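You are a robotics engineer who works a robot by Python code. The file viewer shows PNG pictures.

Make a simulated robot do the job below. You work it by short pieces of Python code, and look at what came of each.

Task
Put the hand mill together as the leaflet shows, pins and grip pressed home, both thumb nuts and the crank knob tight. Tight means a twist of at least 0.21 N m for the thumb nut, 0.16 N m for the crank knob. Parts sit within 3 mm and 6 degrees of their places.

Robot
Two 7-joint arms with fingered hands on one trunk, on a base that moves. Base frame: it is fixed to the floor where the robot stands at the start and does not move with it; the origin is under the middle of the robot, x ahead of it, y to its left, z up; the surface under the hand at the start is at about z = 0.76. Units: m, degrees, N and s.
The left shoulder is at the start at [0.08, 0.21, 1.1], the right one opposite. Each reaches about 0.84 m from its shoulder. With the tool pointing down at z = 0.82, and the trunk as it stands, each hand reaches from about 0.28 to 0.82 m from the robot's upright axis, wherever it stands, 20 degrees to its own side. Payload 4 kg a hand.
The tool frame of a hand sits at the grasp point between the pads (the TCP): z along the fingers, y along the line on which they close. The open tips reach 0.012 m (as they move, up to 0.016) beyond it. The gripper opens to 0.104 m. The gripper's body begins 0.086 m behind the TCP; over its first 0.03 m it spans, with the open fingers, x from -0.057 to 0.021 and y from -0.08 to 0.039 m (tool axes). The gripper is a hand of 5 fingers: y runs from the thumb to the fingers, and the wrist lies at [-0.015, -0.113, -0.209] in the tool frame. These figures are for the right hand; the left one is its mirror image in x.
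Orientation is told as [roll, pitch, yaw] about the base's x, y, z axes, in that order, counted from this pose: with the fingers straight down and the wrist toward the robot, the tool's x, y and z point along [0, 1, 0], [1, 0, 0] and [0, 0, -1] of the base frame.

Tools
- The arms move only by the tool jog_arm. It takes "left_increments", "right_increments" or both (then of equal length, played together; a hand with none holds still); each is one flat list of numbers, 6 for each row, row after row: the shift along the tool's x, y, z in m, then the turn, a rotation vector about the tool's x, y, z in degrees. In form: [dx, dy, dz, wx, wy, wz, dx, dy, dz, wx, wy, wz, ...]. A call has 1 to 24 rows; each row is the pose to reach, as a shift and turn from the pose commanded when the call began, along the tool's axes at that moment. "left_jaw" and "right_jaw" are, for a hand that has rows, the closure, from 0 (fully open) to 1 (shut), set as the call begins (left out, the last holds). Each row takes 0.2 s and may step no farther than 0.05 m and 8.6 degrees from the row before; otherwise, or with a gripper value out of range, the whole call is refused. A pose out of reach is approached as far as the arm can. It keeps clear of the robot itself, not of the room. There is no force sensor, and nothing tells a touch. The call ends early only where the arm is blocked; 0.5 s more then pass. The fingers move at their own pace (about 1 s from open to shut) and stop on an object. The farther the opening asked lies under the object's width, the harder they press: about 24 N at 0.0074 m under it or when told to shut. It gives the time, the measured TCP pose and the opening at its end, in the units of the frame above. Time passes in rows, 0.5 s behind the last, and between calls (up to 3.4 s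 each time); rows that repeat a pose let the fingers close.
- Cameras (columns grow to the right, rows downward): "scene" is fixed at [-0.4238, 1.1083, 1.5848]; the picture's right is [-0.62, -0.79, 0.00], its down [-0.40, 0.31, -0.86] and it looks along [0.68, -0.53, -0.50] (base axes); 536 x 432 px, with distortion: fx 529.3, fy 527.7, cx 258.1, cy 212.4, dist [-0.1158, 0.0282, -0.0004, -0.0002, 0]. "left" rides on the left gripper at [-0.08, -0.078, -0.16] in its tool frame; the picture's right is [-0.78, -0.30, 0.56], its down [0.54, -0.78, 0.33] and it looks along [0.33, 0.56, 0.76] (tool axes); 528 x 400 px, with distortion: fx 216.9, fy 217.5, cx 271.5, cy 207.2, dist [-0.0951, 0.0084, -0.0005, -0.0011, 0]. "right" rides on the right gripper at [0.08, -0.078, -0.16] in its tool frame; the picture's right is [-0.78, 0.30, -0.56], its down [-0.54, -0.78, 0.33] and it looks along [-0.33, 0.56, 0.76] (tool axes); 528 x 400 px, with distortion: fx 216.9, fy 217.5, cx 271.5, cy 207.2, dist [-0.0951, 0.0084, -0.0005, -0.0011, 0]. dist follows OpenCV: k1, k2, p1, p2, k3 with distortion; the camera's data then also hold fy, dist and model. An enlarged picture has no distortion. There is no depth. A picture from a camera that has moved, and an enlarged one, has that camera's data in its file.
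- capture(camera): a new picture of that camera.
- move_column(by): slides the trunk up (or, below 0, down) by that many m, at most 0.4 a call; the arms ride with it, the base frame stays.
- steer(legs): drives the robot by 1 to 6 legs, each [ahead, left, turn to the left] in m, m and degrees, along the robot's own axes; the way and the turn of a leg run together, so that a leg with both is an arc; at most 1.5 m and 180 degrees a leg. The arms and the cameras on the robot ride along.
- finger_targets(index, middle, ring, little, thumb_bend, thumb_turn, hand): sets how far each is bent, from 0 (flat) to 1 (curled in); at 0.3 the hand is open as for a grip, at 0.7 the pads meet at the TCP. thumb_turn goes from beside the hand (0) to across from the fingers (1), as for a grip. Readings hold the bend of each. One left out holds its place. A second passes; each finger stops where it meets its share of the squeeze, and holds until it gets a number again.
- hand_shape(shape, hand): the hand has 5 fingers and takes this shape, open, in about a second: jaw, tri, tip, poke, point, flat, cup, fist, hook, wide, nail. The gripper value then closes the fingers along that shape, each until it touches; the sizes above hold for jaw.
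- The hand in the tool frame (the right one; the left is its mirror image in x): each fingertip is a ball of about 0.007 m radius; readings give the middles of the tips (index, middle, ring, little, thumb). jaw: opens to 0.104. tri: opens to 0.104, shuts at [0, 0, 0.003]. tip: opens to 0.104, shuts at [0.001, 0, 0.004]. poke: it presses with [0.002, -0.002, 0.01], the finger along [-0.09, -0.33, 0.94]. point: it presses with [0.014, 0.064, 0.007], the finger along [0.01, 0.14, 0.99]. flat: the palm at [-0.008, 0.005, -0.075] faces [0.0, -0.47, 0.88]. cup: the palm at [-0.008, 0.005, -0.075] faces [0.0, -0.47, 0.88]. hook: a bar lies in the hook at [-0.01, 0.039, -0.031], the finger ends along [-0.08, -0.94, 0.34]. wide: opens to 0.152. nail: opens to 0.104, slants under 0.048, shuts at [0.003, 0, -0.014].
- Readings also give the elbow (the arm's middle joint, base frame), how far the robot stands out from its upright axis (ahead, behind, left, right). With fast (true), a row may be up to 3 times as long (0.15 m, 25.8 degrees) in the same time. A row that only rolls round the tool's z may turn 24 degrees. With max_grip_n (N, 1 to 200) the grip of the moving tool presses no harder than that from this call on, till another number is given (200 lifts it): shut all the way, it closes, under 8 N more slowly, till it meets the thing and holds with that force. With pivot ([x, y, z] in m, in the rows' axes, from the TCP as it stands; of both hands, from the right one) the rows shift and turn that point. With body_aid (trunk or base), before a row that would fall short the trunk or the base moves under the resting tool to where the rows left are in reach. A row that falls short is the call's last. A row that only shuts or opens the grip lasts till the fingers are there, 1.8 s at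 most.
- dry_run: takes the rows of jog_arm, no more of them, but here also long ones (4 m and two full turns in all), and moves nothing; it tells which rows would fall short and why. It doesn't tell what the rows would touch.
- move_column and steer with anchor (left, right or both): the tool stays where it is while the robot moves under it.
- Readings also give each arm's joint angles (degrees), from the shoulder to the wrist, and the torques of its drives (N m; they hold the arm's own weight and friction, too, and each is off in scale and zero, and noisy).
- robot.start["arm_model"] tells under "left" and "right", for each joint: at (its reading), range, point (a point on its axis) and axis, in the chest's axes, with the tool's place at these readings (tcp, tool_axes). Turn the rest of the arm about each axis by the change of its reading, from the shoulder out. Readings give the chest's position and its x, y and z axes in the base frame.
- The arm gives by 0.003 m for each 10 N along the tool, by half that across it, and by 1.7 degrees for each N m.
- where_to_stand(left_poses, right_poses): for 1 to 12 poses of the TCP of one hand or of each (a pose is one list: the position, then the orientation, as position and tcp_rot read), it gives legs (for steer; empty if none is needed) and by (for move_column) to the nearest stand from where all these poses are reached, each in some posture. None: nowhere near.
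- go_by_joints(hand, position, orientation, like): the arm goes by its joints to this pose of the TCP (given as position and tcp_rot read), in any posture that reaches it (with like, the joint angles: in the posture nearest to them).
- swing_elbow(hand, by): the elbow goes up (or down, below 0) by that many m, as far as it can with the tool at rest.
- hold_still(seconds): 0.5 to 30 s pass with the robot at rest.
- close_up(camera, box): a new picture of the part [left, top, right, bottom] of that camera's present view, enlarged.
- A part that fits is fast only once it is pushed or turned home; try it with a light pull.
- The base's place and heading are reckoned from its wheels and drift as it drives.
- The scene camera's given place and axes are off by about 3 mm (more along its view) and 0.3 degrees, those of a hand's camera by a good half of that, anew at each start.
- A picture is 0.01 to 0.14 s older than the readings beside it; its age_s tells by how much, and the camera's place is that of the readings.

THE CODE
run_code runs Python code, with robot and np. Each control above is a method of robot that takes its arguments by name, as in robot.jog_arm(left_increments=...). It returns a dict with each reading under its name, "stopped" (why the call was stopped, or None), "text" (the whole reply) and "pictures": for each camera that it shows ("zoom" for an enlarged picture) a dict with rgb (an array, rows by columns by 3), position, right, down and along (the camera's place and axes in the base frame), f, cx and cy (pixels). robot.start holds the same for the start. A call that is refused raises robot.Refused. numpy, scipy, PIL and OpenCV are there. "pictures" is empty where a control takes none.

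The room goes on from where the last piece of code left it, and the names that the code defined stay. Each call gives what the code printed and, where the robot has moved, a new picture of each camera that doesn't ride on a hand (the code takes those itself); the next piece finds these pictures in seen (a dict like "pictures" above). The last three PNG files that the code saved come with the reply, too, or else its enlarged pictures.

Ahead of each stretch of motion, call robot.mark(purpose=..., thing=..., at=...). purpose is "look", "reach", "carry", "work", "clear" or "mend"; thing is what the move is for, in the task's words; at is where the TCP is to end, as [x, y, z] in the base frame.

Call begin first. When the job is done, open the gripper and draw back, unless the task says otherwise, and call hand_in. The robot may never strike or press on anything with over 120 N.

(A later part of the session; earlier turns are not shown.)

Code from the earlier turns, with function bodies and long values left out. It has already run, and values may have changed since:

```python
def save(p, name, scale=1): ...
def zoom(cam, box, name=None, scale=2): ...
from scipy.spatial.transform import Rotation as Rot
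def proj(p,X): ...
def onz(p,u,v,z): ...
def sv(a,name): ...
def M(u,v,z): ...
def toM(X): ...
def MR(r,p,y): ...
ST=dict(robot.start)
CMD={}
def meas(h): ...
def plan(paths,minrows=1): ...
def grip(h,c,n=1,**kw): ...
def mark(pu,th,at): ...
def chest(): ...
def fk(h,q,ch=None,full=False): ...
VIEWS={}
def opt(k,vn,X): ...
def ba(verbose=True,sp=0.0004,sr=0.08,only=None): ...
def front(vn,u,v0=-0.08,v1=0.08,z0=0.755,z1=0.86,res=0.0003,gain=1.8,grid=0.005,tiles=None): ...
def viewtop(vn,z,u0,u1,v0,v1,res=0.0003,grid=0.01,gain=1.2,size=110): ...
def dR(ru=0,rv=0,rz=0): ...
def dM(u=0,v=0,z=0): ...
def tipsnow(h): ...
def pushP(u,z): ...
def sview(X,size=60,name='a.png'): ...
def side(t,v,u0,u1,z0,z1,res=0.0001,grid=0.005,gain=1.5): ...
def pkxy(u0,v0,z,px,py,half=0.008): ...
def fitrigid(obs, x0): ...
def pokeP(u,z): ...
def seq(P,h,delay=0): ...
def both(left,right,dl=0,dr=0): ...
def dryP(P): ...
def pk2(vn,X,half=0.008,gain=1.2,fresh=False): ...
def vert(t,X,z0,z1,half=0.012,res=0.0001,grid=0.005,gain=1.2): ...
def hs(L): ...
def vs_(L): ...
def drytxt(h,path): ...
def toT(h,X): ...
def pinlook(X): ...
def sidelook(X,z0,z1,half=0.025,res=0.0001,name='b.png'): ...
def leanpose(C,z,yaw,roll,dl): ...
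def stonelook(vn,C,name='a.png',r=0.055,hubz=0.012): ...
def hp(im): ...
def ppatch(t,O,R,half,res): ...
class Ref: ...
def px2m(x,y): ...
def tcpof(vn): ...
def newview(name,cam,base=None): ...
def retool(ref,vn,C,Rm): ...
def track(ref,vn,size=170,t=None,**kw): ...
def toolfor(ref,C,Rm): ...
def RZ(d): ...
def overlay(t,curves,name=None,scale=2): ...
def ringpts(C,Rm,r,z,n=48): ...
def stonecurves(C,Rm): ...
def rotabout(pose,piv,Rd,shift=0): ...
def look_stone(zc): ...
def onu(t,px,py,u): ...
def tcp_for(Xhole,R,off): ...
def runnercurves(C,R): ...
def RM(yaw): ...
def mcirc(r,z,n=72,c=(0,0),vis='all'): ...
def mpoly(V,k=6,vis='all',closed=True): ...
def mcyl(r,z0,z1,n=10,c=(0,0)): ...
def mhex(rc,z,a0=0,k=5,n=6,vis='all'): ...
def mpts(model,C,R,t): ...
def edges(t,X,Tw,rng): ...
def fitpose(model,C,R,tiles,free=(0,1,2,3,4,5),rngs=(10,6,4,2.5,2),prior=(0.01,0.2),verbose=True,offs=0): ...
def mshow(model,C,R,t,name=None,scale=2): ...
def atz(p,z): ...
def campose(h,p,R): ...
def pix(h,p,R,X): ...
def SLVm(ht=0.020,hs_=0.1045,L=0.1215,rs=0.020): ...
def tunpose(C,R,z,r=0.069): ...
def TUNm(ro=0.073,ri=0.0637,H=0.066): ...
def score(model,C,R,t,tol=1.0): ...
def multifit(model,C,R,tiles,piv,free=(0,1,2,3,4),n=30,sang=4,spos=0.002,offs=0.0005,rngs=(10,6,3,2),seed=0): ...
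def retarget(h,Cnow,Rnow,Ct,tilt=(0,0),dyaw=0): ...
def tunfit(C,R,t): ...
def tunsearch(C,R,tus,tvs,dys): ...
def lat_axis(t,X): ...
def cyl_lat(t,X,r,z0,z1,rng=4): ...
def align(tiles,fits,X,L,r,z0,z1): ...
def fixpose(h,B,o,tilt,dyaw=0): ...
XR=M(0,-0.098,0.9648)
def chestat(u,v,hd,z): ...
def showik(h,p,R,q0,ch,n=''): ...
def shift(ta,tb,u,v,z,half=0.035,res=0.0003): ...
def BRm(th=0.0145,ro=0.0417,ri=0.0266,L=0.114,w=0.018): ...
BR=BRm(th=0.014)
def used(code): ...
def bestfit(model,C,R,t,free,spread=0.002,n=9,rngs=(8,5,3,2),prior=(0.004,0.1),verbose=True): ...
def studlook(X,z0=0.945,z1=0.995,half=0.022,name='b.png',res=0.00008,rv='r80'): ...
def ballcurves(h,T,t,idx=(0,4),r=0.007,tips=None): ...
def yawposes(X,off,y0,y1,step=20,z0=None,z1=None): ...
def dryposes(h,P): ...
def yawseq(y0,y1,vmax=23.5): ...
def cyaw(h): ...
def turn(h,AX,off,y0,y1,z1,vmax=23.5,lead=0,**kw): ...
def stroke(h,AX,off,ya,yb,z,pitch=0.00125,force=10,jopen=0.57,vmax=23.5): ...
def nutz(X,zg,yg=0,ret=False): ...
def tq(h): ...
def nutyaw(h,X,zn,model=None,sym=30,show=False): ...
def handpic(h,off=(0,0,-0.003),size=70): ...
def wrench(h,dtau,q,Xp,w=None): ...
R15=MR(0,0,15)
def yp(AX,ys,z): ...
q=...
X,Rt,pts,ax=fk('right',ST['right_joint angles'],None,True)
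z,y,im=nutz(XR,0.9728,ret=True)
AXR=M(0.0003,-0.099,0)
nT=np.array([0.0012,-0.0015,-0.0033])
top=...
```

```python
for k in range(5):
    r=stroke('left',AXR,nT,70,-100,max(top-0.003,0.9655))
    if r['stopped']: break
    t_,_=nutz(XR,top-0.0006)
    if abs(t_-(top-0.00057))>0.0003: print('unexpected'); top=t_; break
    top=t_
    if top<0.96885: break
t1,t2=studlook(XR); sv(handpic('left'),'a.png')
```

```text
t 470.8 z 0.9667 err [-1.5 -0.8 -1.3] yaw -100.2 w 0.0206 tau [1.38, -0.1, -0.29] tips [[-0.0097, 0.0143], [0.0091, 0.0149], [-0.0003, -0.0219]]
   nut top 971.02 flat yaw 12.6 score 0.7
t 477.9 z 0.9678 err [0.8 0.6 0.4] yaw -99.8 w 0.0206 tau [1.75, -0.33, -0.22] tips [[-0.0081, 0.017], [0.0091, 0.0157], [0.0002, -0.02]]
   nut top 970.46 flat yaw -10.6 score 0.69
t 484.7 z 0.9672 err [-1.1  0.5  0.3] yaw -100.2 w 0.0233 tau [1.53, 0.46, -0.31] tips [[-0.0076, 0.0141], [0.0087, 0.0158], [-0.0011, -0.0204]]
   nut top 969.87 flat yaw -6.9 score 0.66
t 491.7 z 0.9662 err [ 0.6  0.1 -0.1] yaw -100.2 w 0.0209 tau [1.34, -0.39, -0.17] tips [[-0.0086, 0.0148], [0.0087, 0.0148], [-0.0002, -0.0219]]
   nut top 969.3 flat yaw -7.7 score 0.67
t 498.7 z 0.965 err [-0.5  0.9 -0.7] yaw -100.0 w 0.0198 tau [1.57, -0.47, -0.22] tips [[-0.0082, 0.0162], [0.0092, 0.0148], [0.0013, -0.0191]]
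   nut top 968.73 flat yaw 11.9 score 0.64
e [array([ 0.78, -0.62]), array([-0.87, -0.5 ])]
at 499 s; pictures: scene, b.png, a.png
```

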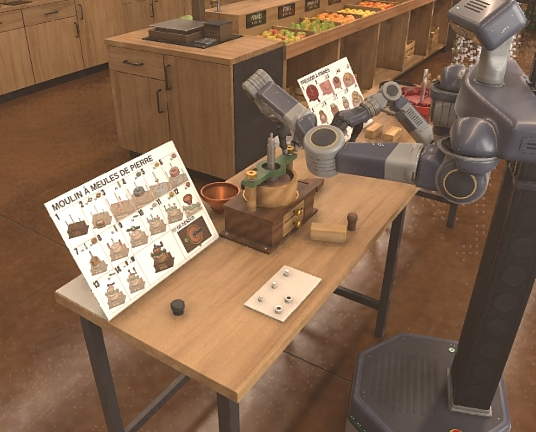

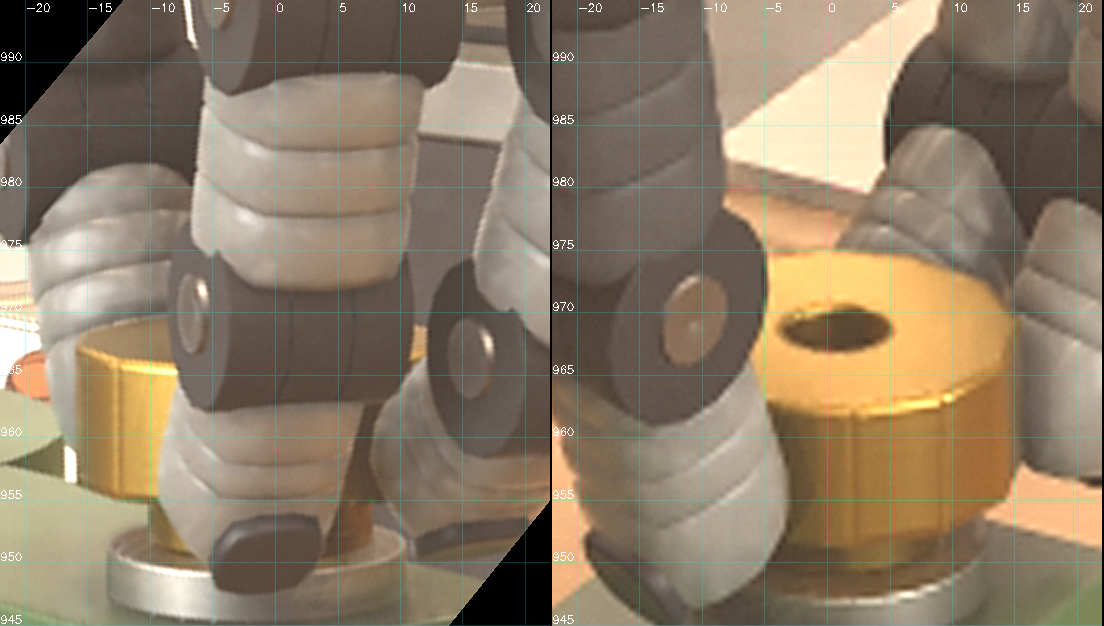

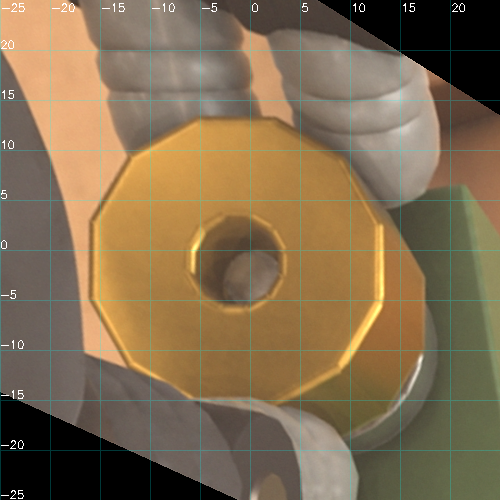

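```python
r=stroke('left',AXR,nT,70,-100,0.9655,force=200); tq('left')
top,_=nutz(XR,0.9682)
t1,t2=studlook(XR); sv(handpic('left'),'a.png')
```

```text
t 505.3 z 0.9653 err [-0.   0.8  0.4] yaw -100.0 w 0.0165 tau [1.26, -0.52, -0.2] tips [[-0.0089, 0.0132], [0.0081, 0.0167], [-0.0028, -0.019]]
  yaw -100.0 err [-0.   0.8  0.4] yawerr 0.05 w 0.0165 tau [1.26, -0.52, -0.2] tips [[-0.0089, 0.0132, 0.0038], [0.0081, 0.0167, 0.0029], [-0.0028, -0.019, 0.0027]]
   nut top 968.18 flat yaw 2.2 score 0.6
e [array([ 0.78, -0.62]), array([-0.87, -0.5 ])]
at 505 s; pictures: scene, b.png, a.png
```

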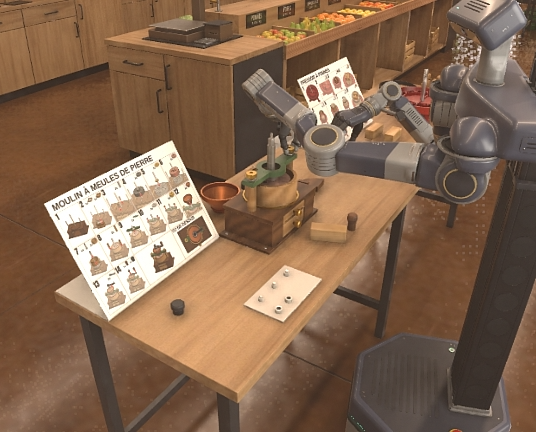

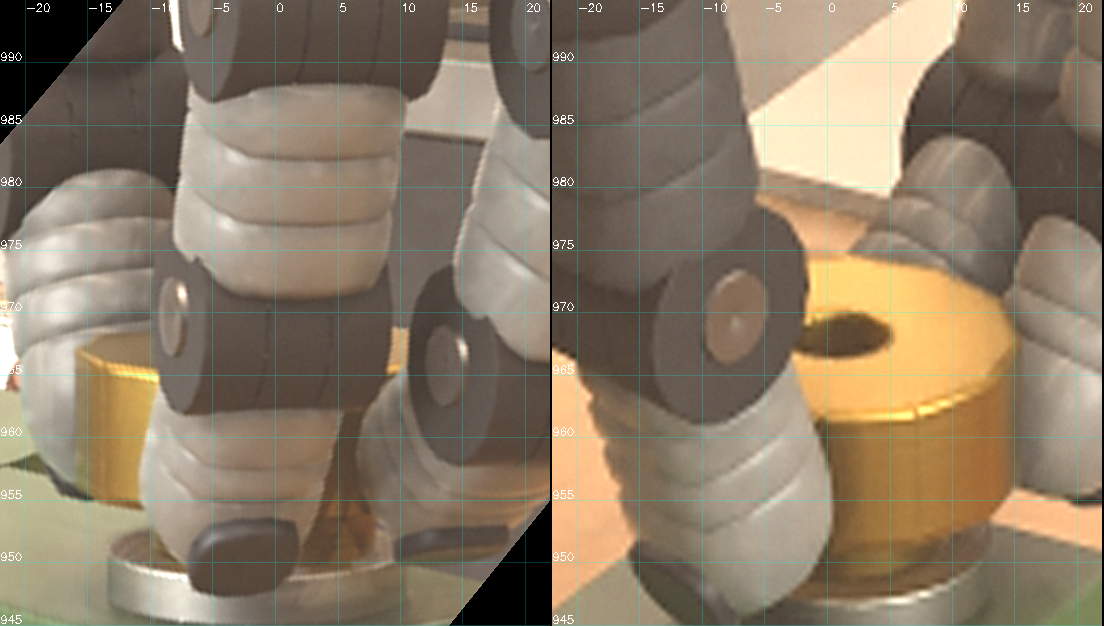

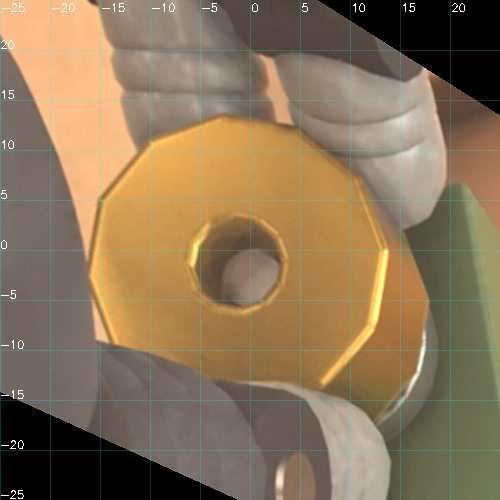

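```python
r=turn('left',AXR,nT,-100,40,0.9652,lead=1,left_jaw=0.57)
r=turn('left',AXR,nT,40,-10,0.9650,vmax=12,lead=1,left_jaw=1.0,max_grip_n=200); tq('left'); print(ST['left_joint torques'])
top,_=nutz(XR,0.9681); hp0=handpic('left'); s0=sview(atz(XR,0.962),22,None)['rgb']; sv(hs([hp0,s0]),'a.png')
```

```text
yaw -10.0 err [ 0.1  0.8 -0.9] yawerr -0.05 w 0.0159 tau [-0.63, 1.1, -0.31] tips [[-0.0099, 0.0136, 0.0046], [0.0091, 0.0157, 0.0028], [-0.0027, -0.0193, 0.0033]]
[0.25, 14.91, 5.78, 0.05, -0.63, 1.1, -0.31]
   nut top 968.16 flat yaw 5.4 score 0.66
at 511 s; pictures: scene, a.png
```

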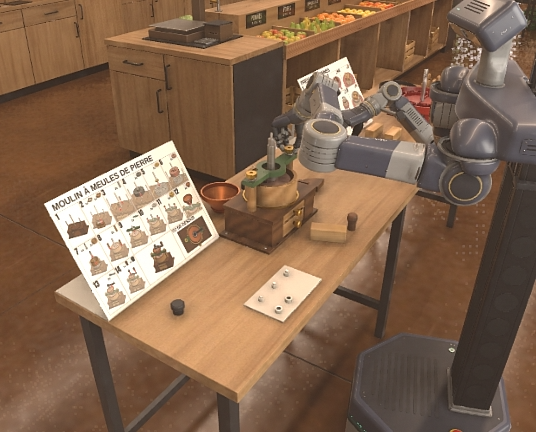

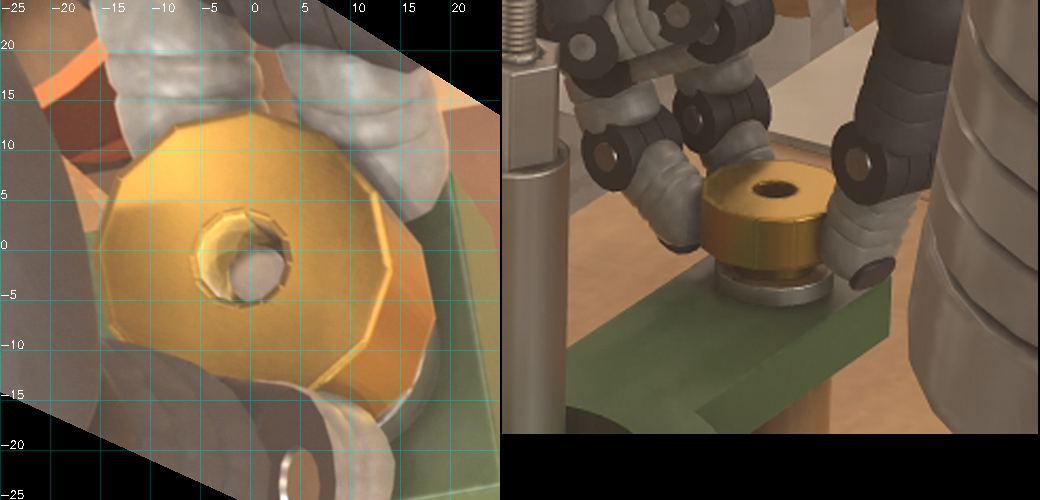

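```python
r=turn('left',AXR,nT,-10,-30,0.9650,vmax=10); tq('left'); print(ST['left_joint torques'])
top,_=nutz(XR,0.9681); hp1=handpic('left'); s1=sview(atz(XR,0.962),22,None)['rgb']; sv(hs([hp1,s1]),'a.png')
```

```text
yaw -30.0 err [-0.7 -0.6  0.6] yawerr -0.05 w 0.0161 tau [-0.21, 1.09, -0.42] tips [[-0.0099, 0.0136, 0.0046], [0.0082, 0.0169, 0.0027], [-0.0021, -0.0186, 0.0031]]
[0.47, 14.93, 5.77, -0.05, -0.21, 1.09, -0.42]
   nut top 968.17 flat yaw 14.9 score 0.57
at 513 s; pictures: scene, a.png
```

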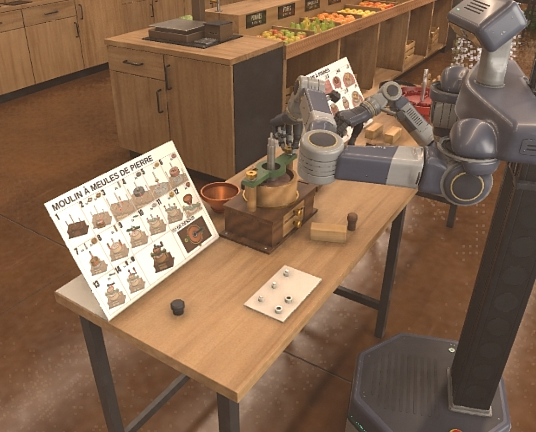

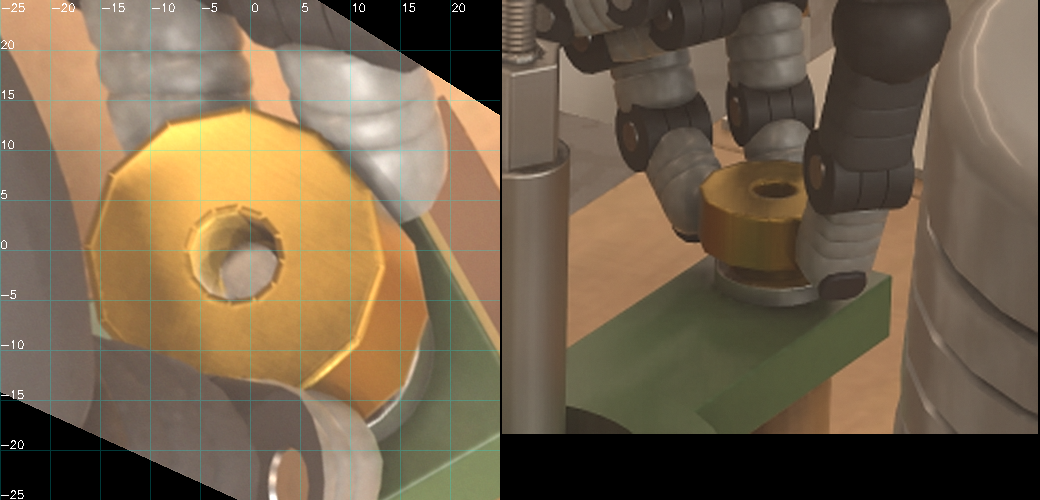

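```python
r=turn('left',AXR,nT,-30,-55,0.9650,vmax=10); tq('left'); print(ST['left_joint torques'])
tauA=np.array(ST['left_joint torques']); qA=np.array(ST['left_joint angles']); pA,RA=meas('left')
top,_=nutz(XR,0.9681); hp2=handpic('left'); s2=sview(atz(XR,0.962),22,None)['rgb']; sv(hs([hp2,s2]),'a.png')
```

```text
yaw -55.0 err [-2.   0.7  0. ] yawerr 0.25 w 0.0157 tau [0.27, 0.67, -0.48] tips [[-0.0099, 0.0136, 0.0046], [0.0098, 0.0159, 0.0029], [-0.0008, -0.0191, 0.0033]]
[-0.11, 14.75, 4.8, 0.76, 0.27, 0.67, -0.48]
   nut top 967.94 flat yaw -10.5 score 0.36
at 514 s; pictures: scene, a.png
```

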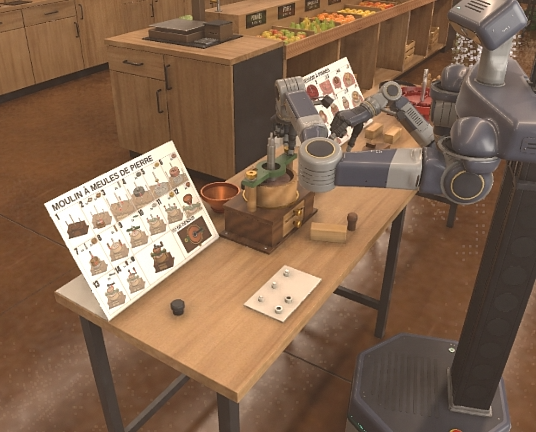

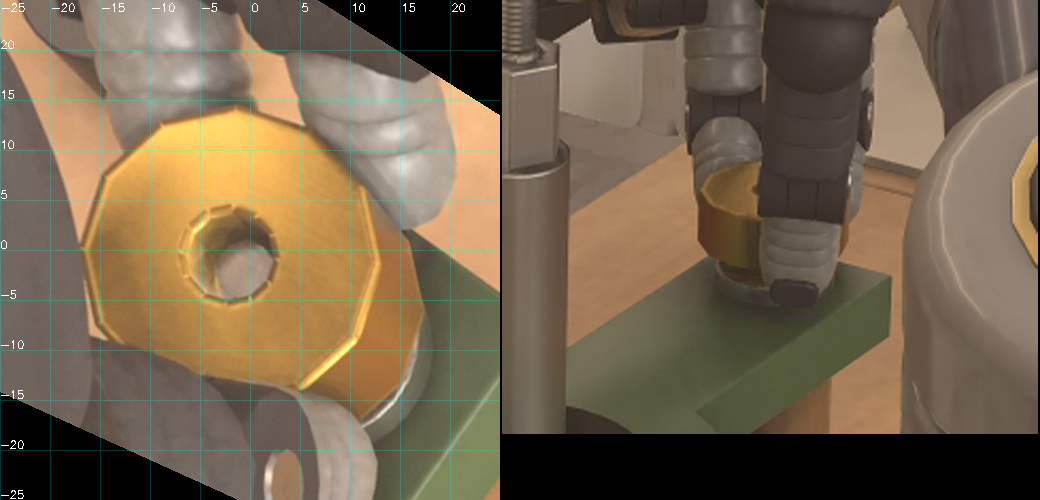

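```python
r=turn('left',AXR,nT,-55,-80,0.9650,vmax=10); tq('left'); print(ST['left_joint torques'])
tauA=np.array(ST['left_joint torques']); qA=np.array(ST['left_joint angles']); pA,RA=meas('left')
top,_=nutz(XR,0.9681); hp2=handpic('left'); s2=sview(atz(XR,0.962),22,None)['rgb']; sv(hs([hp2,s2]),'a.png')
```

```text
yaw -80.0 err [-0.7  1.2 -0.4] yawerr 0.65 w 0.0163 tau [0.85, 1.16, -0.66] tips [[-0.0095, 0.0133, 0.0041], [0.008, 0.0163, 0.0026], [-0.0007, -0.0202, 0.003]]
[0.26, 16.28, 4.65, 2.21, 0.85, 1.16, -0.66]
   nut top 967.15 flat yaw 2.9 score 0.26
at 515 s; pictures: scene, a.png
```

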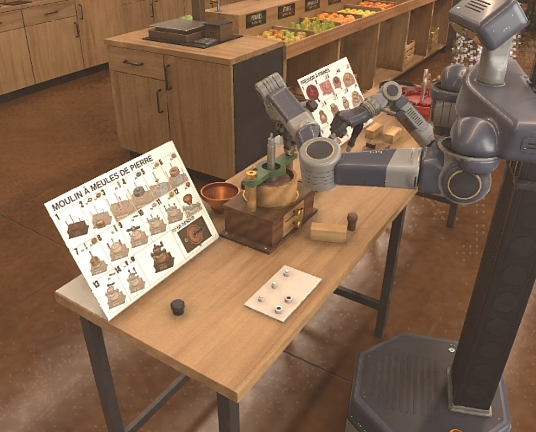

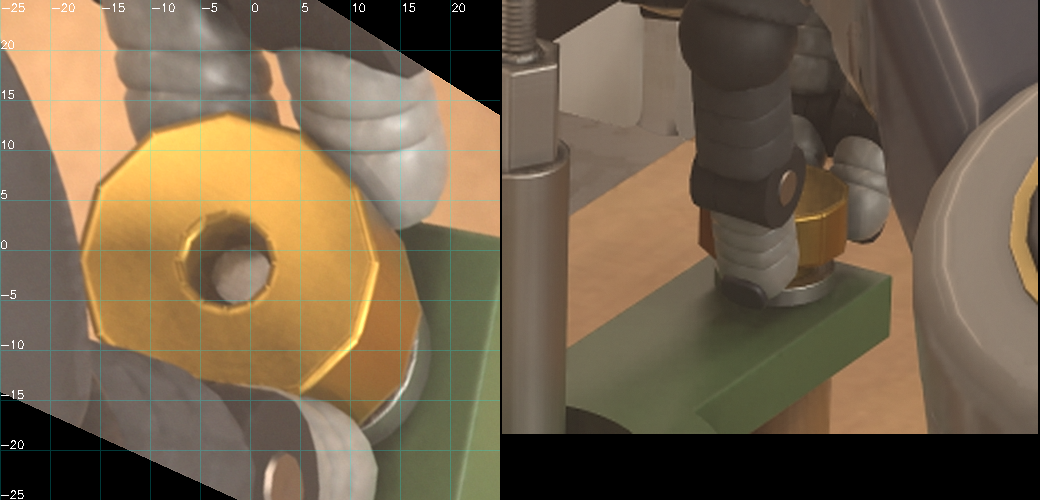

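```python
mark('clear','right thumb nut',atz(AXR,0.965))
r=grip('left',0.57); tq('left')
tauB=np.array(ST['left_joint torques']); qB=np.array(ST['left_joint angles']); pB,RB=meas('left')
print(tauA-tauB, qA-qB, np.degrees(Rot.from_matrix(RA@RB.T).as_rotvec()), (pA-pB)*1e3)
wrench('left',tauA-tauB,qB,atz(XR,0.962))
sv(hs([handpic('left'),sview(atz(XR,0.962),22,None)['rgb']]),'a.png')
sview(M(0.15,0.30,0.88),170,'b.png');
```

```text
left M [-0.0008 -0.1005  0.9649] rpyM [ -0.2   0.  -80.1] errM mm [-0.2  0.2 -0.1] deg [-0.   0.2 -0. ] w 0.0453 tri [0.53, 0.53, 0.96, 0.97, 0.52, 1.0]
    q [-4.0, 88.6, -68.5, 49.1, 101.8, -79.7, -47.1] tau [0.79, 15.85, 4.1, 1.98, 0.78, 0.31, -0.25]
t 517.0 stopped None chest [0.1463, -0.0361, 1.1057]
    tips [[-0.0091, 0.0289, 0.0042], [0.0074, 0.0304, 0.0038], [0.0253, -0.0075, -0.0565], [0.0365, -0.0077, -0.0634], [-0.0011, -0.0305, 0.0026]]
  yaw -80.0 err [-0.2  0.2 -0.1] yawerr -0.05 w 0.0453 tau [0.78, 0.31, -0.25] tips [[-0.0091, 0.0289, 0.0042], [0.0074, 0.0304, 0.0038], [-0.0011, -0.0305, 0.0026]]
[-0.53  0.43  0.55  0.23  0.07  0.85 -0.41] [ 0.3  0.  -0.2  0.8 -0.3  0.5  1.1] [-0.1748 -0.0971  0.7   ] [-0.8  0.8 -0.3]
F [ 1.5 -1.2 -0.2] T [-0.33 -0.46 -0.16] sd [3.51 0.92 1.23 0.24 0.78 0.37] res [-0.01 -0.02  0.02  0.   -0.   -0.    0.  ]
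at 517 s; pictures: scene, a.png, b.png
```

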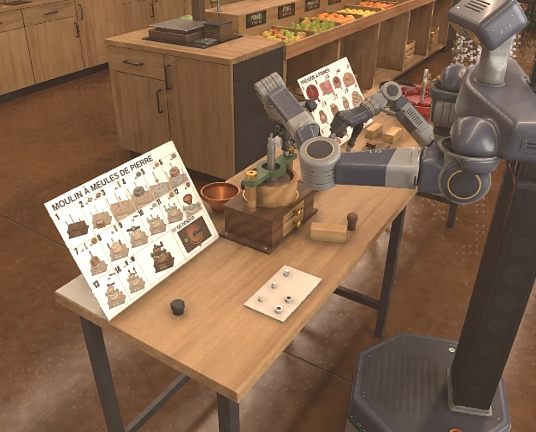

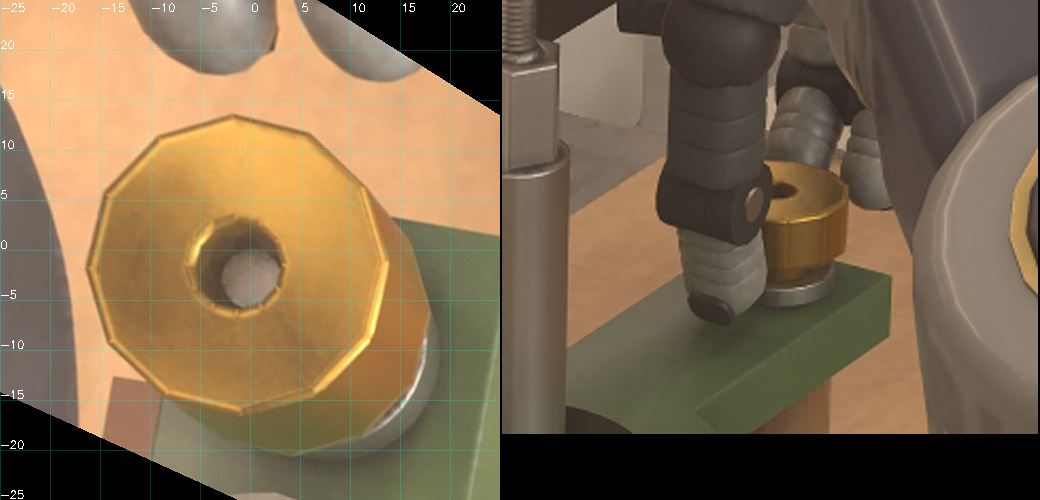

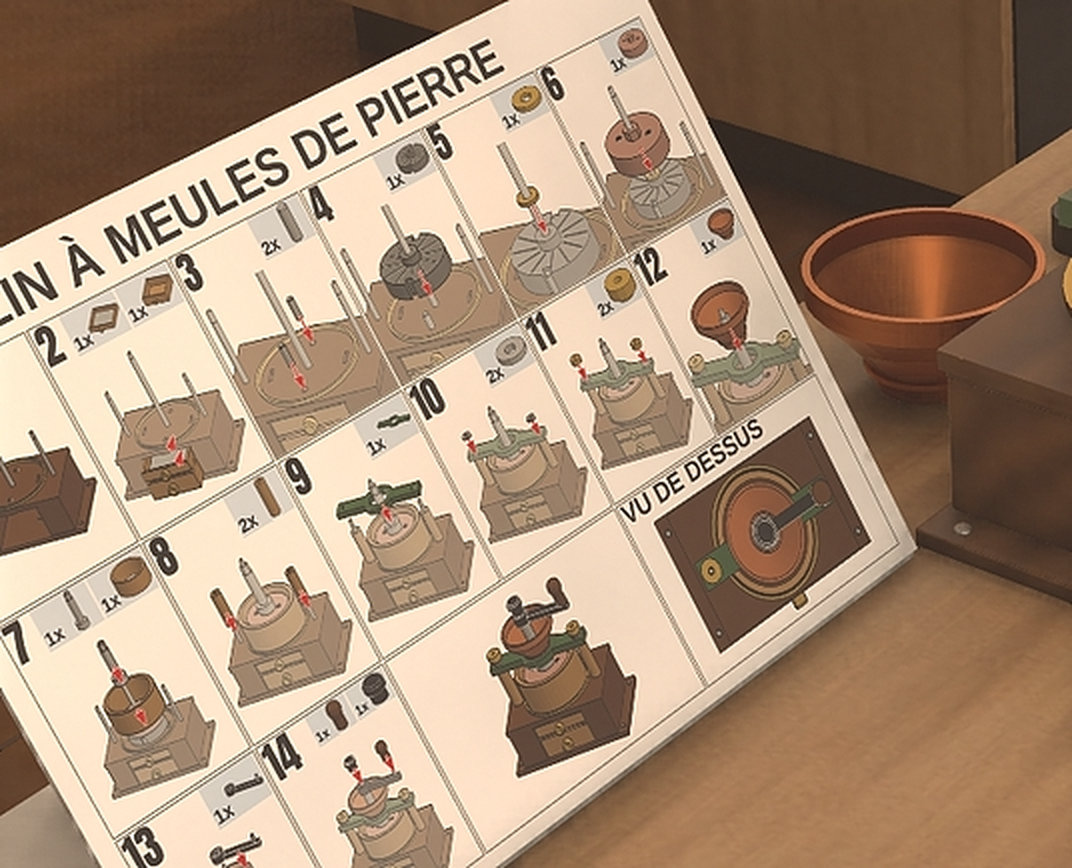

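```python
KN=M(-0.023,0.448,0.78)
t=sview(KN,24,None); a=t['rgb']
t2=sview(M(0.171,0.015,0.80),55,None)
sv(hs([a,t2['rgb']]),'a.png')
z=zoom('scene',[85,255,165,320],'b.png')
z=zoom('scene',[150,215,225,280],'c.png')
print([ (k,len(v['tiles'])) for k,v in VIEWS.items()])
```

```text
[('l0', 36), ('r0', 36), ('s', 38), ('l1', 13), ('r1', 11), ('l2', 3), ('r2', 6), ('l3', 10), ('r3', 8), ('l4', 2), ('r4', 5), ('l5', 1), ('r5', 8), ('r6', 7), ('l7', 9), ('r7', 8), ('l8', 7), ('r8', 6), ('l9', 8), ('r9', 2), ('r10', 8), ('l11', 6), ('l12', 1), ('l13', 1), ('r13', 1), ('lx', 1), ('rx', 1), ('l14', 4), ('l15', 1), ('l16', 1), ('l17', 5), ('r17', 5), ('l18', 1), ('r18', 1), ('l19', 0), ('l20', 2), ('l21', 1), ('l22', 2), ('l23', 1), ('l24', 1), ('l25', 1), ('l26', 1), ('r30', 14), ('r31', 13), ('l31', 8), ('r32', 12), ('r33', 13), ('r34', 1), ('r35', 1), ('r36', 1), ('r37', 2), ('r38', 1), ('l40', 1), ('r40', 10), ('l41', 1), ('l42', 1), ('l43', 1), ('l44', 1), ('l45', 3), ('l46', 1), ('l50', 2), ('r50', 11), ('l51', 1), ('r51', 1), ('r52', 1), ('r53', 1), ('r54', 1), ('r55', 1), ('r56', 1), ('r57', 1), ('r58', 1), ('l59', 1), ('l60', 1), ('r60', 1), ('l61', 1), ('r61', 1), ('r62', 1), ('l63', 3), ('r63', 2), ('r64', 1), ('s2', 0), ('l65', 0), ('r65', 0), ('l66', 0), ('r66', 0), ('r67', 1), ('r68', 1), ('r69', 1), ('r70', 1), ('r71', 1), ('r72', 3), ('l72', 7), ('r73', 1), ('l80', 2), ('r80', 37), ('l81', 1), ('l82', 1), ('l83', 1), ('l84', 1), ('l85', 1), ('l86', 1), ('l87', 2), ('l88', 1), ('l89', 1), ('l90', 1), ('l91', 1), ('l92', 2), ('l93', 1), ('l94', 1), ('l95', 1), ('l96', 1), ('nx', 1)]
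at 517 s; pictures: a.png, b.png, c.png
```

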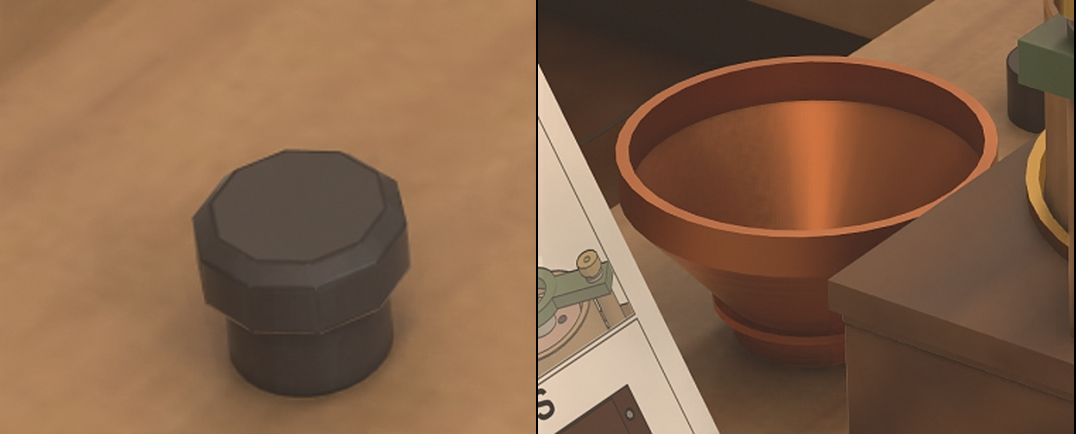

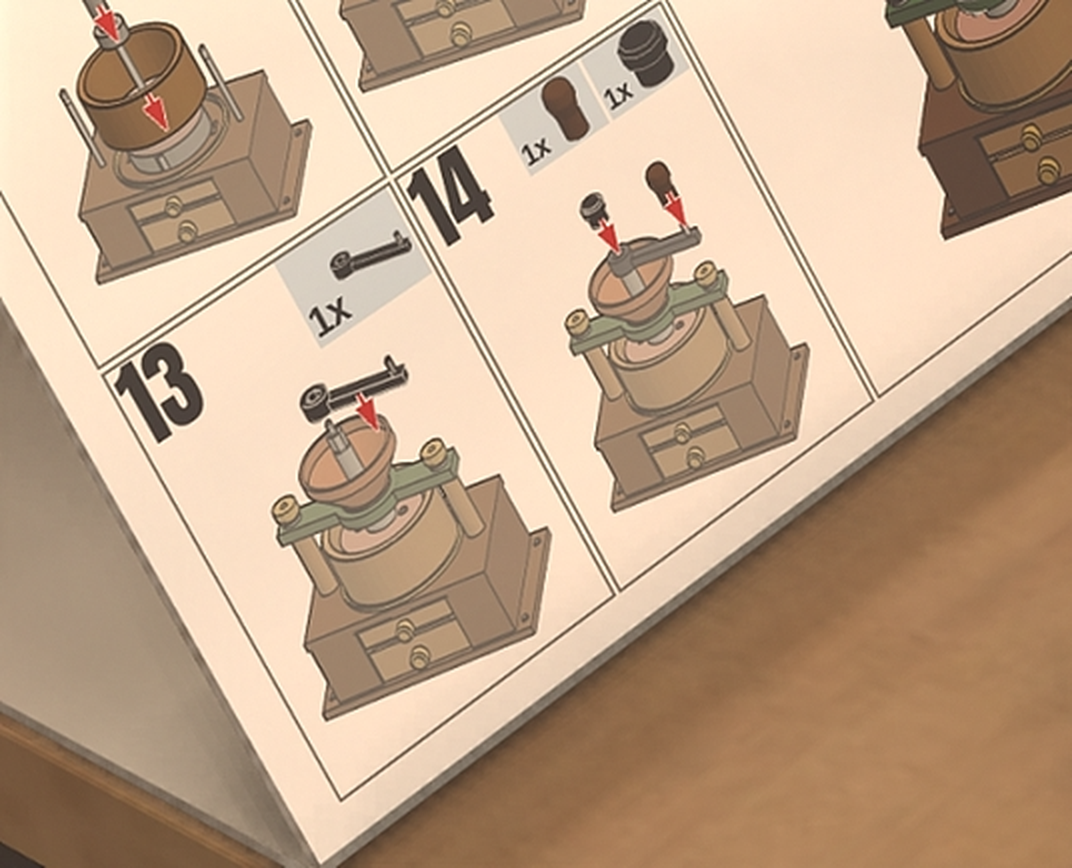

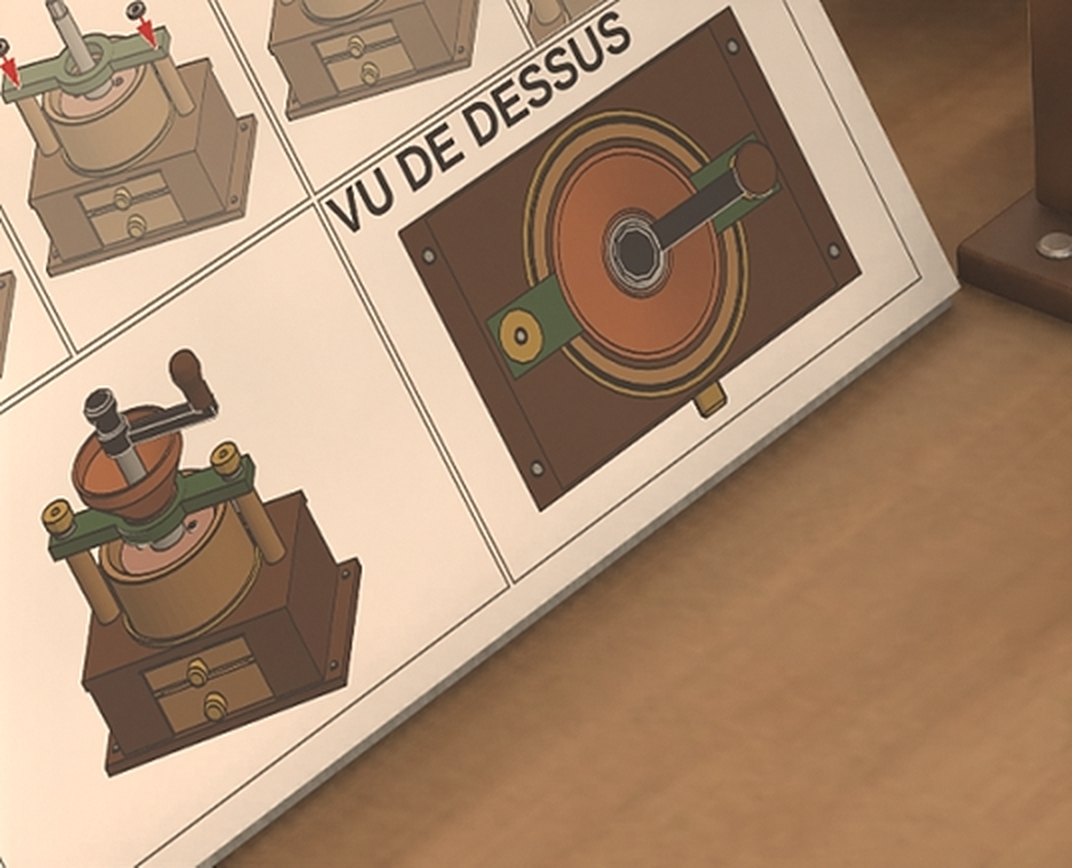

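```python
tk=sview(KN,24,None); thp=sview(M(0.171,0.015,0.80),55,None)
# knob: bottom front edge on the table
B=onz(tk,312,395,0.7595); print('knob bottom front',toM(B))
d=(B-tk['position']); d[2]=0; d/=np.linalg.norm(d); K0=B+d*0.0115; print(toM(K0))
sv(vert(tk,K0,0.75,0.80,0.025,0.0001,0.005,1.6),'a.png')
sv(vert(thp,M(0.171,0.015,0),0.74,0.87,0.075,0.0002,0.01,1.5),'b.png')
print([ (round(np.linalg.norm(m['P'][0,:2]),4),m['P'][0,2].round(4),m['vis']) for m in BR if 'P' in m])
# earlier hand-camera views of the hopper
for vn in ('r50','r40','r30','r31','r32','r33','r72','l72','r80','l50'):
    for i,t in enumerate(VIEWS[vn]['tiles']):
        for nm,X in (('hop',M(0.171,0.015,0.80)),('crank',M(0.2,-0.19,0.77)),('grip',M(-0.213,-0.104,0.79)),('knob',KN)):
            if (X-t['position'])@t['along']>0:
                u,v=proj(t,X)[0]; H,W=t['rgb'].shape[:2]
                if 0<u<W and 0<v<H: print(vn,i,nm,int(u),int(v),'mm/px',round(np.linalg.norm(X-t['position'])/t['f']*1e3,2),toM(t['position']).round(2))
```

```text
knob bottom front [-0.0397  0.4593  0.7595]
[-0.0316  0.4511  0.7595]
[(np.float64(0.0417), np.float64(0.0), 'top'), (np.float64(0.0471), np.float64(0.0), 'top'), (np.float64(0.0471), np.float64(0.0), 'top'), (np.float64(0.0417), np.float64(-0.014), 'bottom'), (np.float64(0.0471), np.float64(-0.014), 'bottom'), (np.float64(0.0471), np.float64(-0.014), 'bottom'), (np.float64(0.0266), np.float64(0.0), 'face'), (np.float64(0.1028), np.float64(0.0), 'face'), (np.float64(0.0932), np.float64(0.0), 'face')]
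r50 8 crank 230 183 mm/px 0.54 [-0.14 -0.32  1.  ]
r40 0 knob 245 168 mm/px 0.8 [-0.32 -0.28  0.96]
r40 1 knob 205 252 mm/px 0.82 [-0.32 -0.28  0.96]
r30 3 grip 202 67 mm/px 0.32 [-0.34 -0.2   1.05]
r30 4 grip 303 244 mm/px 0.32 [-0.34 -0.2   1.05]
r30 6 grip 80 220 mm/px 0.3 [-0.34 -0.2   1.05]
r30 13 crank 364 102 mm/px 0.59 [-0.34 -0.2   1.05]
r72 0 hop 280 105 mm/px 1.08 [-0.08  0.02  1.16]
r72 0 crank 445 116 mm/px 1.3 [-0.08  0.02  1.16]
r72 1 hop 64 54 mm/px 0.27 [-0.08  0.02  1.16]
l72 0 hop 260 347 mm/px 1.14 [-0.3   0.19  1.06]
l72 0 crank 381 223 mm/px 1.39 [-0.3   0.19  1.06]
l72 3 hop 249 348 mm/px 1.14 [-0.3   0.19  1.06]
l72 3 crank 370 223 mm/px 1.39 [-0.3   0.19  1.06]
l72 4 hop 239 348 mm/px 1.15 [-0.3   0.19  1.06]
l72 4 crank 359 224 mm/px 1.4 [-0.3   0.19  1.06]
l50 0 knob 242 197 mm/px 0.15 [-0.02  0.21  1.04]
at 517 s; pictures: a.png, b.png
```

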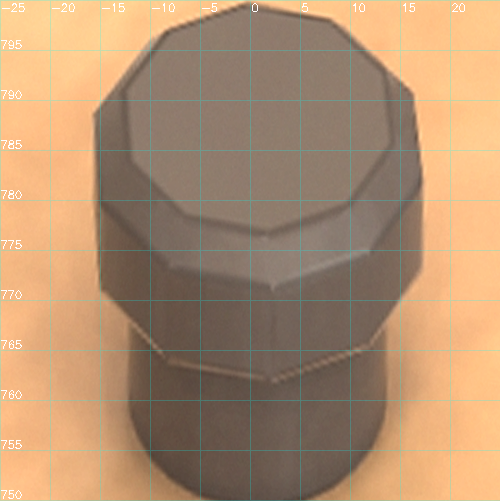

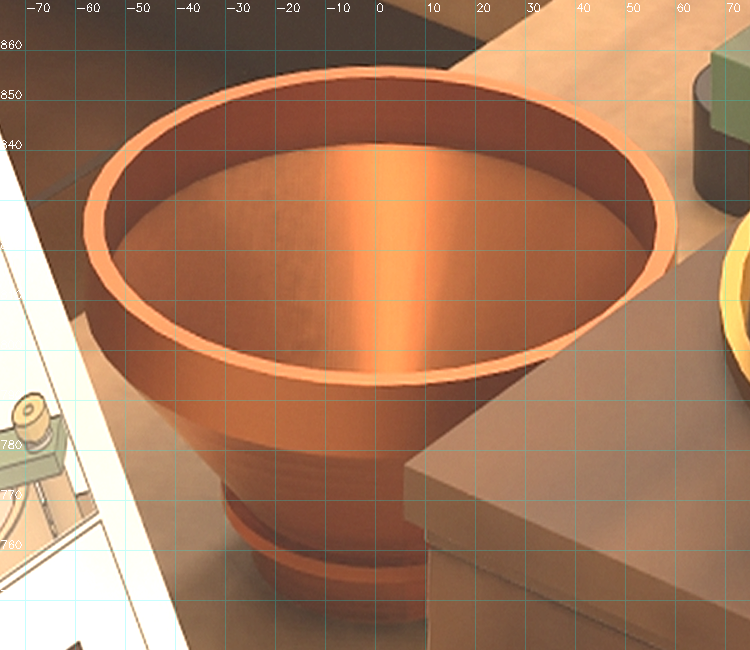

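```python
def knobmodel(rt=0.0133,rh=0.0165,z1=-0.003,z2=-0.0125,rn=0.013,H=0.0285):
    return [mhex(rt,0,0,4,10,'face'),mhex(rh,z1,0,4,10,'near'),mhex(rh,z2,0,4,10,'bottom'),mcirc(rn,-H,36,vis='bottom'),mcyl(rn,-H+0.001,-H+0.006,4)]
KNOB=knobmodel()
best=None
for y in range(0,36,6):
    f=fitpose(KNOB,M(-0.0305,0.4500,0.788),RM(y),[tk],free=(0,1,5),rngs=(8,5,3,2),verbose=False); s=score(KNOB,*f,tk)
    if best is None or s>best[0]: best=(s,f)
fk_=fitpose(KNOB,*best[1],[tk],free=(0,1,5),rngs=(2,)); print(best[0])
tl=VIEWS['l50']['tiles'][0]
fl=bestfit(KNOB,M(-0.027,0.449,0.788),fk_[1],tl,free=(0,1,5),spread=0.004)
sv(hs([mshow(KNOB,*fk_,tk,None,1),mshow(KNOB,*fl,tl,None,1)]),'a.png')
HOP=[mcirc(0.0593,0,90),mcirc(0.0552,0,90,vis='face'),mcirc(0.0593,-0.014,90,vis='bottom'),mcyl(0.0593,-0.013,-0.001,5)]
fh=bestfit(HOP,M(0.171,0.015,0.8262),RM(0),thp,free=(0,1),spread=0.002)
t72=VIEWS['r72']['tiles'][0]
fh2=bestfit(HOP,M(0.171,0.015,0.8262),RM(0),t72,free=(0,1),spread=0.003)
sv(hs([mshow(HOP,*fh,thp,None,1),mshow(HOP,*fh2,t72,None,1)]),'b.png')
save(VIEWS['r50']['tiles'][8],'c.png',2)
```

```text
fit C [-0.0318  0.4504  0.788 ] tilt(u,v)deg [0. 0.] yaw -4.6 inl [0.52]
0.610727846622467
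fit C [-0.0306  0.4501  0.788 ] tilt(u,v)deg [0. 0.] yaw -5.3 inl [0.35]
fit C [0.1703 0.0144 0.8262] tilt(u,v)deg [0. 0.] yaw 0.0 inl [0.83]
fit C [0.1697 0.0144 0.8262] tilt(u,v)deg [0. 0.] yaw 0.0 inl [0.67]
at 517 s; pictures: a.png, b.png, c.png
```

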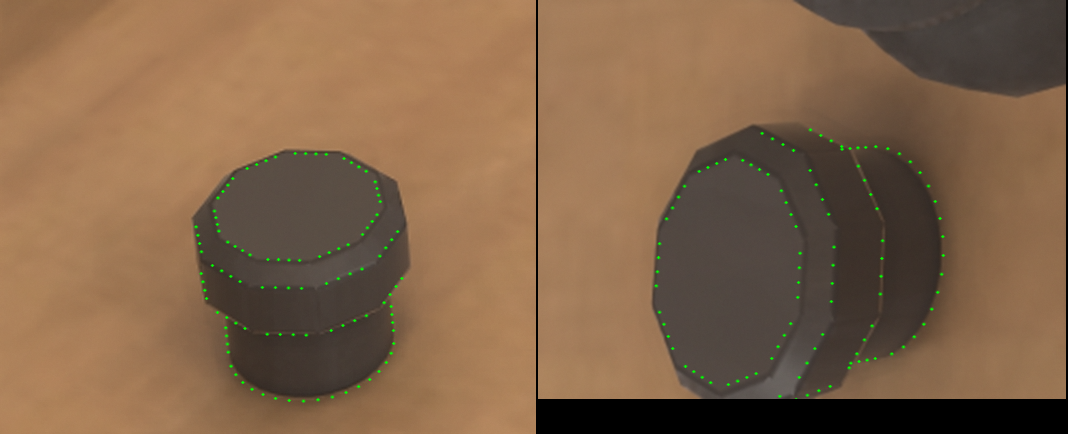

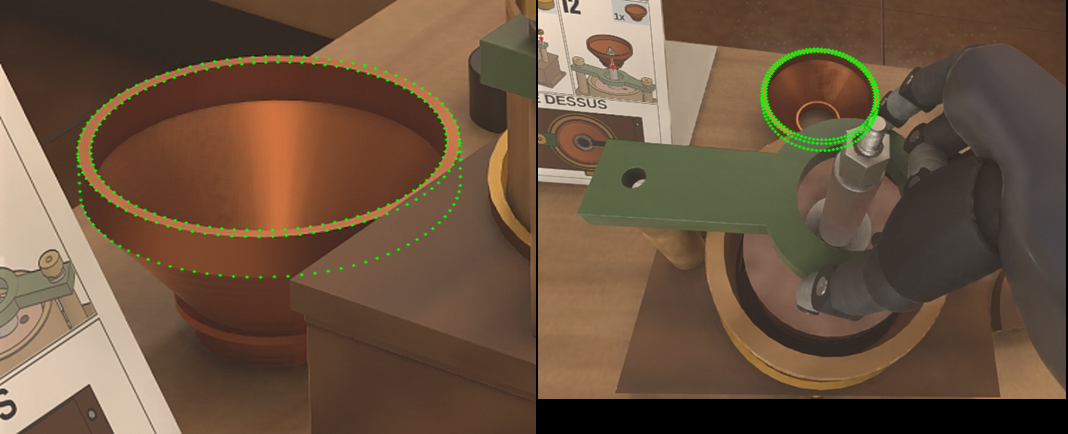

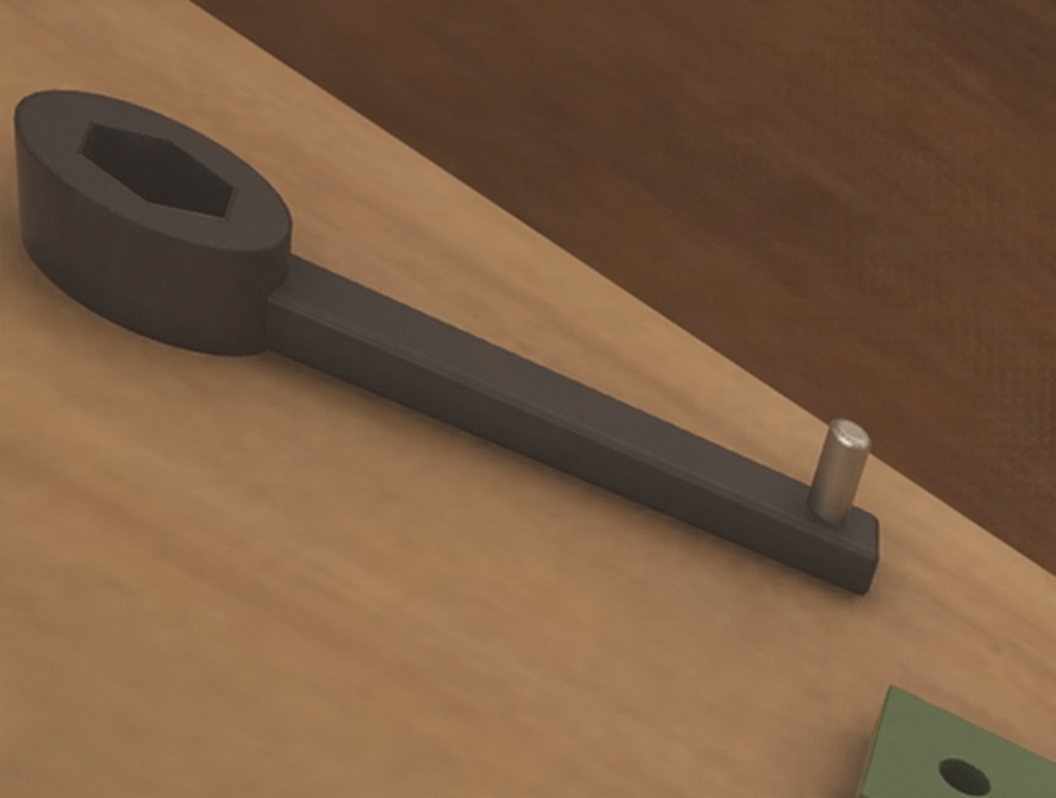

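```python
KN=M(-0.031,0.450,0.788); HP=M(0.170,0.0144,0.8262)
RK=MR(0,0,36); RH=MR(0,0,60)
pk=tcp_for(atz(KN,0.815),RK,nT*[1,1,0])
pl=[(M(-0.004,-0.101,0.995),MR(0,0,-78),0.02,0.01),(M(-0.13,-0.07,1.005),MR(0,0,-35),0.045,0.05),(M(-0.15,0.20,0.95),MR(0,0,15),0.048,0.08),(pk+dM(-0.02,-0.03,0.03),RK,0.045,0.025),(pk,RK,0.025,0)]
pr=[(M(0.07,-0.24,0.96),MR(0,-8,66),0.04,0.06),(M(0.17,-0.10,0.92),RH,0.04,0.05),(atz(HP,0.875),RH,0.03,0)]
print(drytxt('left',pl),len(plan({'left':pl})['left'])); print(drytxt('right',pr+[(atz(HP,0.815),RH,0.03,0)]),len(plan({'right':pr})['right']))
q=np.array(ST['right_joint angles']); print(q)
for p,R in plan({'right':pr+[(atz(HP,0.815),RH,0.03,0)]})['right']: q=showik('right',p,R,q,chest(),str(toM(p).round(2)))
```

```text
every row is in reach 22
right hand would fall short: row 14, 15, 16 (row 14: the arm would meet the other arm; short by 0.018 m and 0.0 degrees; the last pose is in reach with the trunk moved by -0.1 m; with body_aid the robot looks for a place from which the rows are in reach) 14
[ 98.2  36.8 -58.  116.8  93.  -86.3 -51.4]
   [-0.05 -0.28  0.93] [ 80.  33. -41. 114.  84. -95. -48.] 0.0 elbow [-0.33 -0.45  0.85] wrist [-0.13 -0.45  1.07]
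   [-0.02 -0.27  0.94] [ 79.  46. -50. 108.  86. -86. -42.] 0.0 elbow [-0.3  -0.5   0.89] wrist [-0.09 -0.43  1.09]
   [ 0.01 -0.26  0.95] [ 75.  60. -57. 100.  90. -79. -36.] 0.0 elbow [-0.26 -0.53  0.95] wrist [-0.05 -0.41  1.12]
   [ 0.05 -0.24  0.95] [ 68.  70. -61.  91.  93. -76. -33.] 0.0 elbow [-0.22 -0.53  0.99] wrist [-0.01 -0.38  1.14]
   [ 0.08 -0.22  0.95] [ 61.  75. -63.  82.  93. -75. -31.] 0.0 elbow [-0.19 -0.52  1.02] wrist [ 0.03 -0.36  1.14]
   [ 0.1  -0.2   0.95] [ 54.  77. -63.  76.  90. -74. -29.] 0.0 elbow [-0.16 -0.49  1.03] wrist [ 0.06 -0.32  1.15]
   [ 0.12 -0.16  0.94] [ 46.  78. -63.  69.  86. -73. -27.] 0.0 elbow [-0.14 -0.46  1.03] wrist [ 0.08 -0.28  1.14]
   [ 0.15 -0.13  0.93] [ 38.  78. -62.  61.  82. -73. -26.] 0.0 elbow [-0.12 -0.42  1.03] wrist [ 0.1  -0.25  1.13]
   [ 0.16 -0.1   0.92] [ 30.  79. -60.  53.  78. -72. -26.] 0.0 elbow [-0.11 -0.38  1.04] wrist [ 0.12 -0.21  1.13]
   [ 0.17 -0.08  0.91] [ 25.  78. -58.  48.  75. -71. -26.] 0.0 elbow [-0.1  -0.36  1.03] wrist [ 0.13 -0.18  1.12]
   [ 0.17 -0.05  0.9 ] [ 20.  78. -56.  45.  72. -70. -26.] 0.0 elbow [-0.1  -0.33  1.03] wrist [ 0.12 -0.15  1.11]
   [ 0.17 -0.02  0.89] [ 16.  77. -53.  41.  68. -68. -26.] 0.0 elbow [-0.1  -0.31  1.03] wrist [ 0.13 -0.13  1.1 ]
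   [0.17 0.   0.88] [ 10.  76. -50.  36.  64. -67. -26.] 0.0 elbow [-0.1  -0.28  1.02] wrist [ 0.12 -0.1   1.08]
   [0.17 0.01 0.86] [  8.  74. -47.  33.  62. -64. -28.] 0.0 elbow [-0.11 -0.27  1.01] wrist [ 0.13 -0.09  1.06]
   [0.17 0.01 0.83] [  7.  72. -46.  32.  60. -62. -30.] 0.0 elbow [-0.11 -0.27  1.  ] wrist [ 0.12 -0.09  1.04]
   [0.17 0.01 0.82] [  7.  70. -44.  31.  59. -61. -31.] 0.0 elbow [-0.12 -0.27  0.99] wrist [ 0.13 -0.09  1.02]
at 517 s; pictures: scene
```

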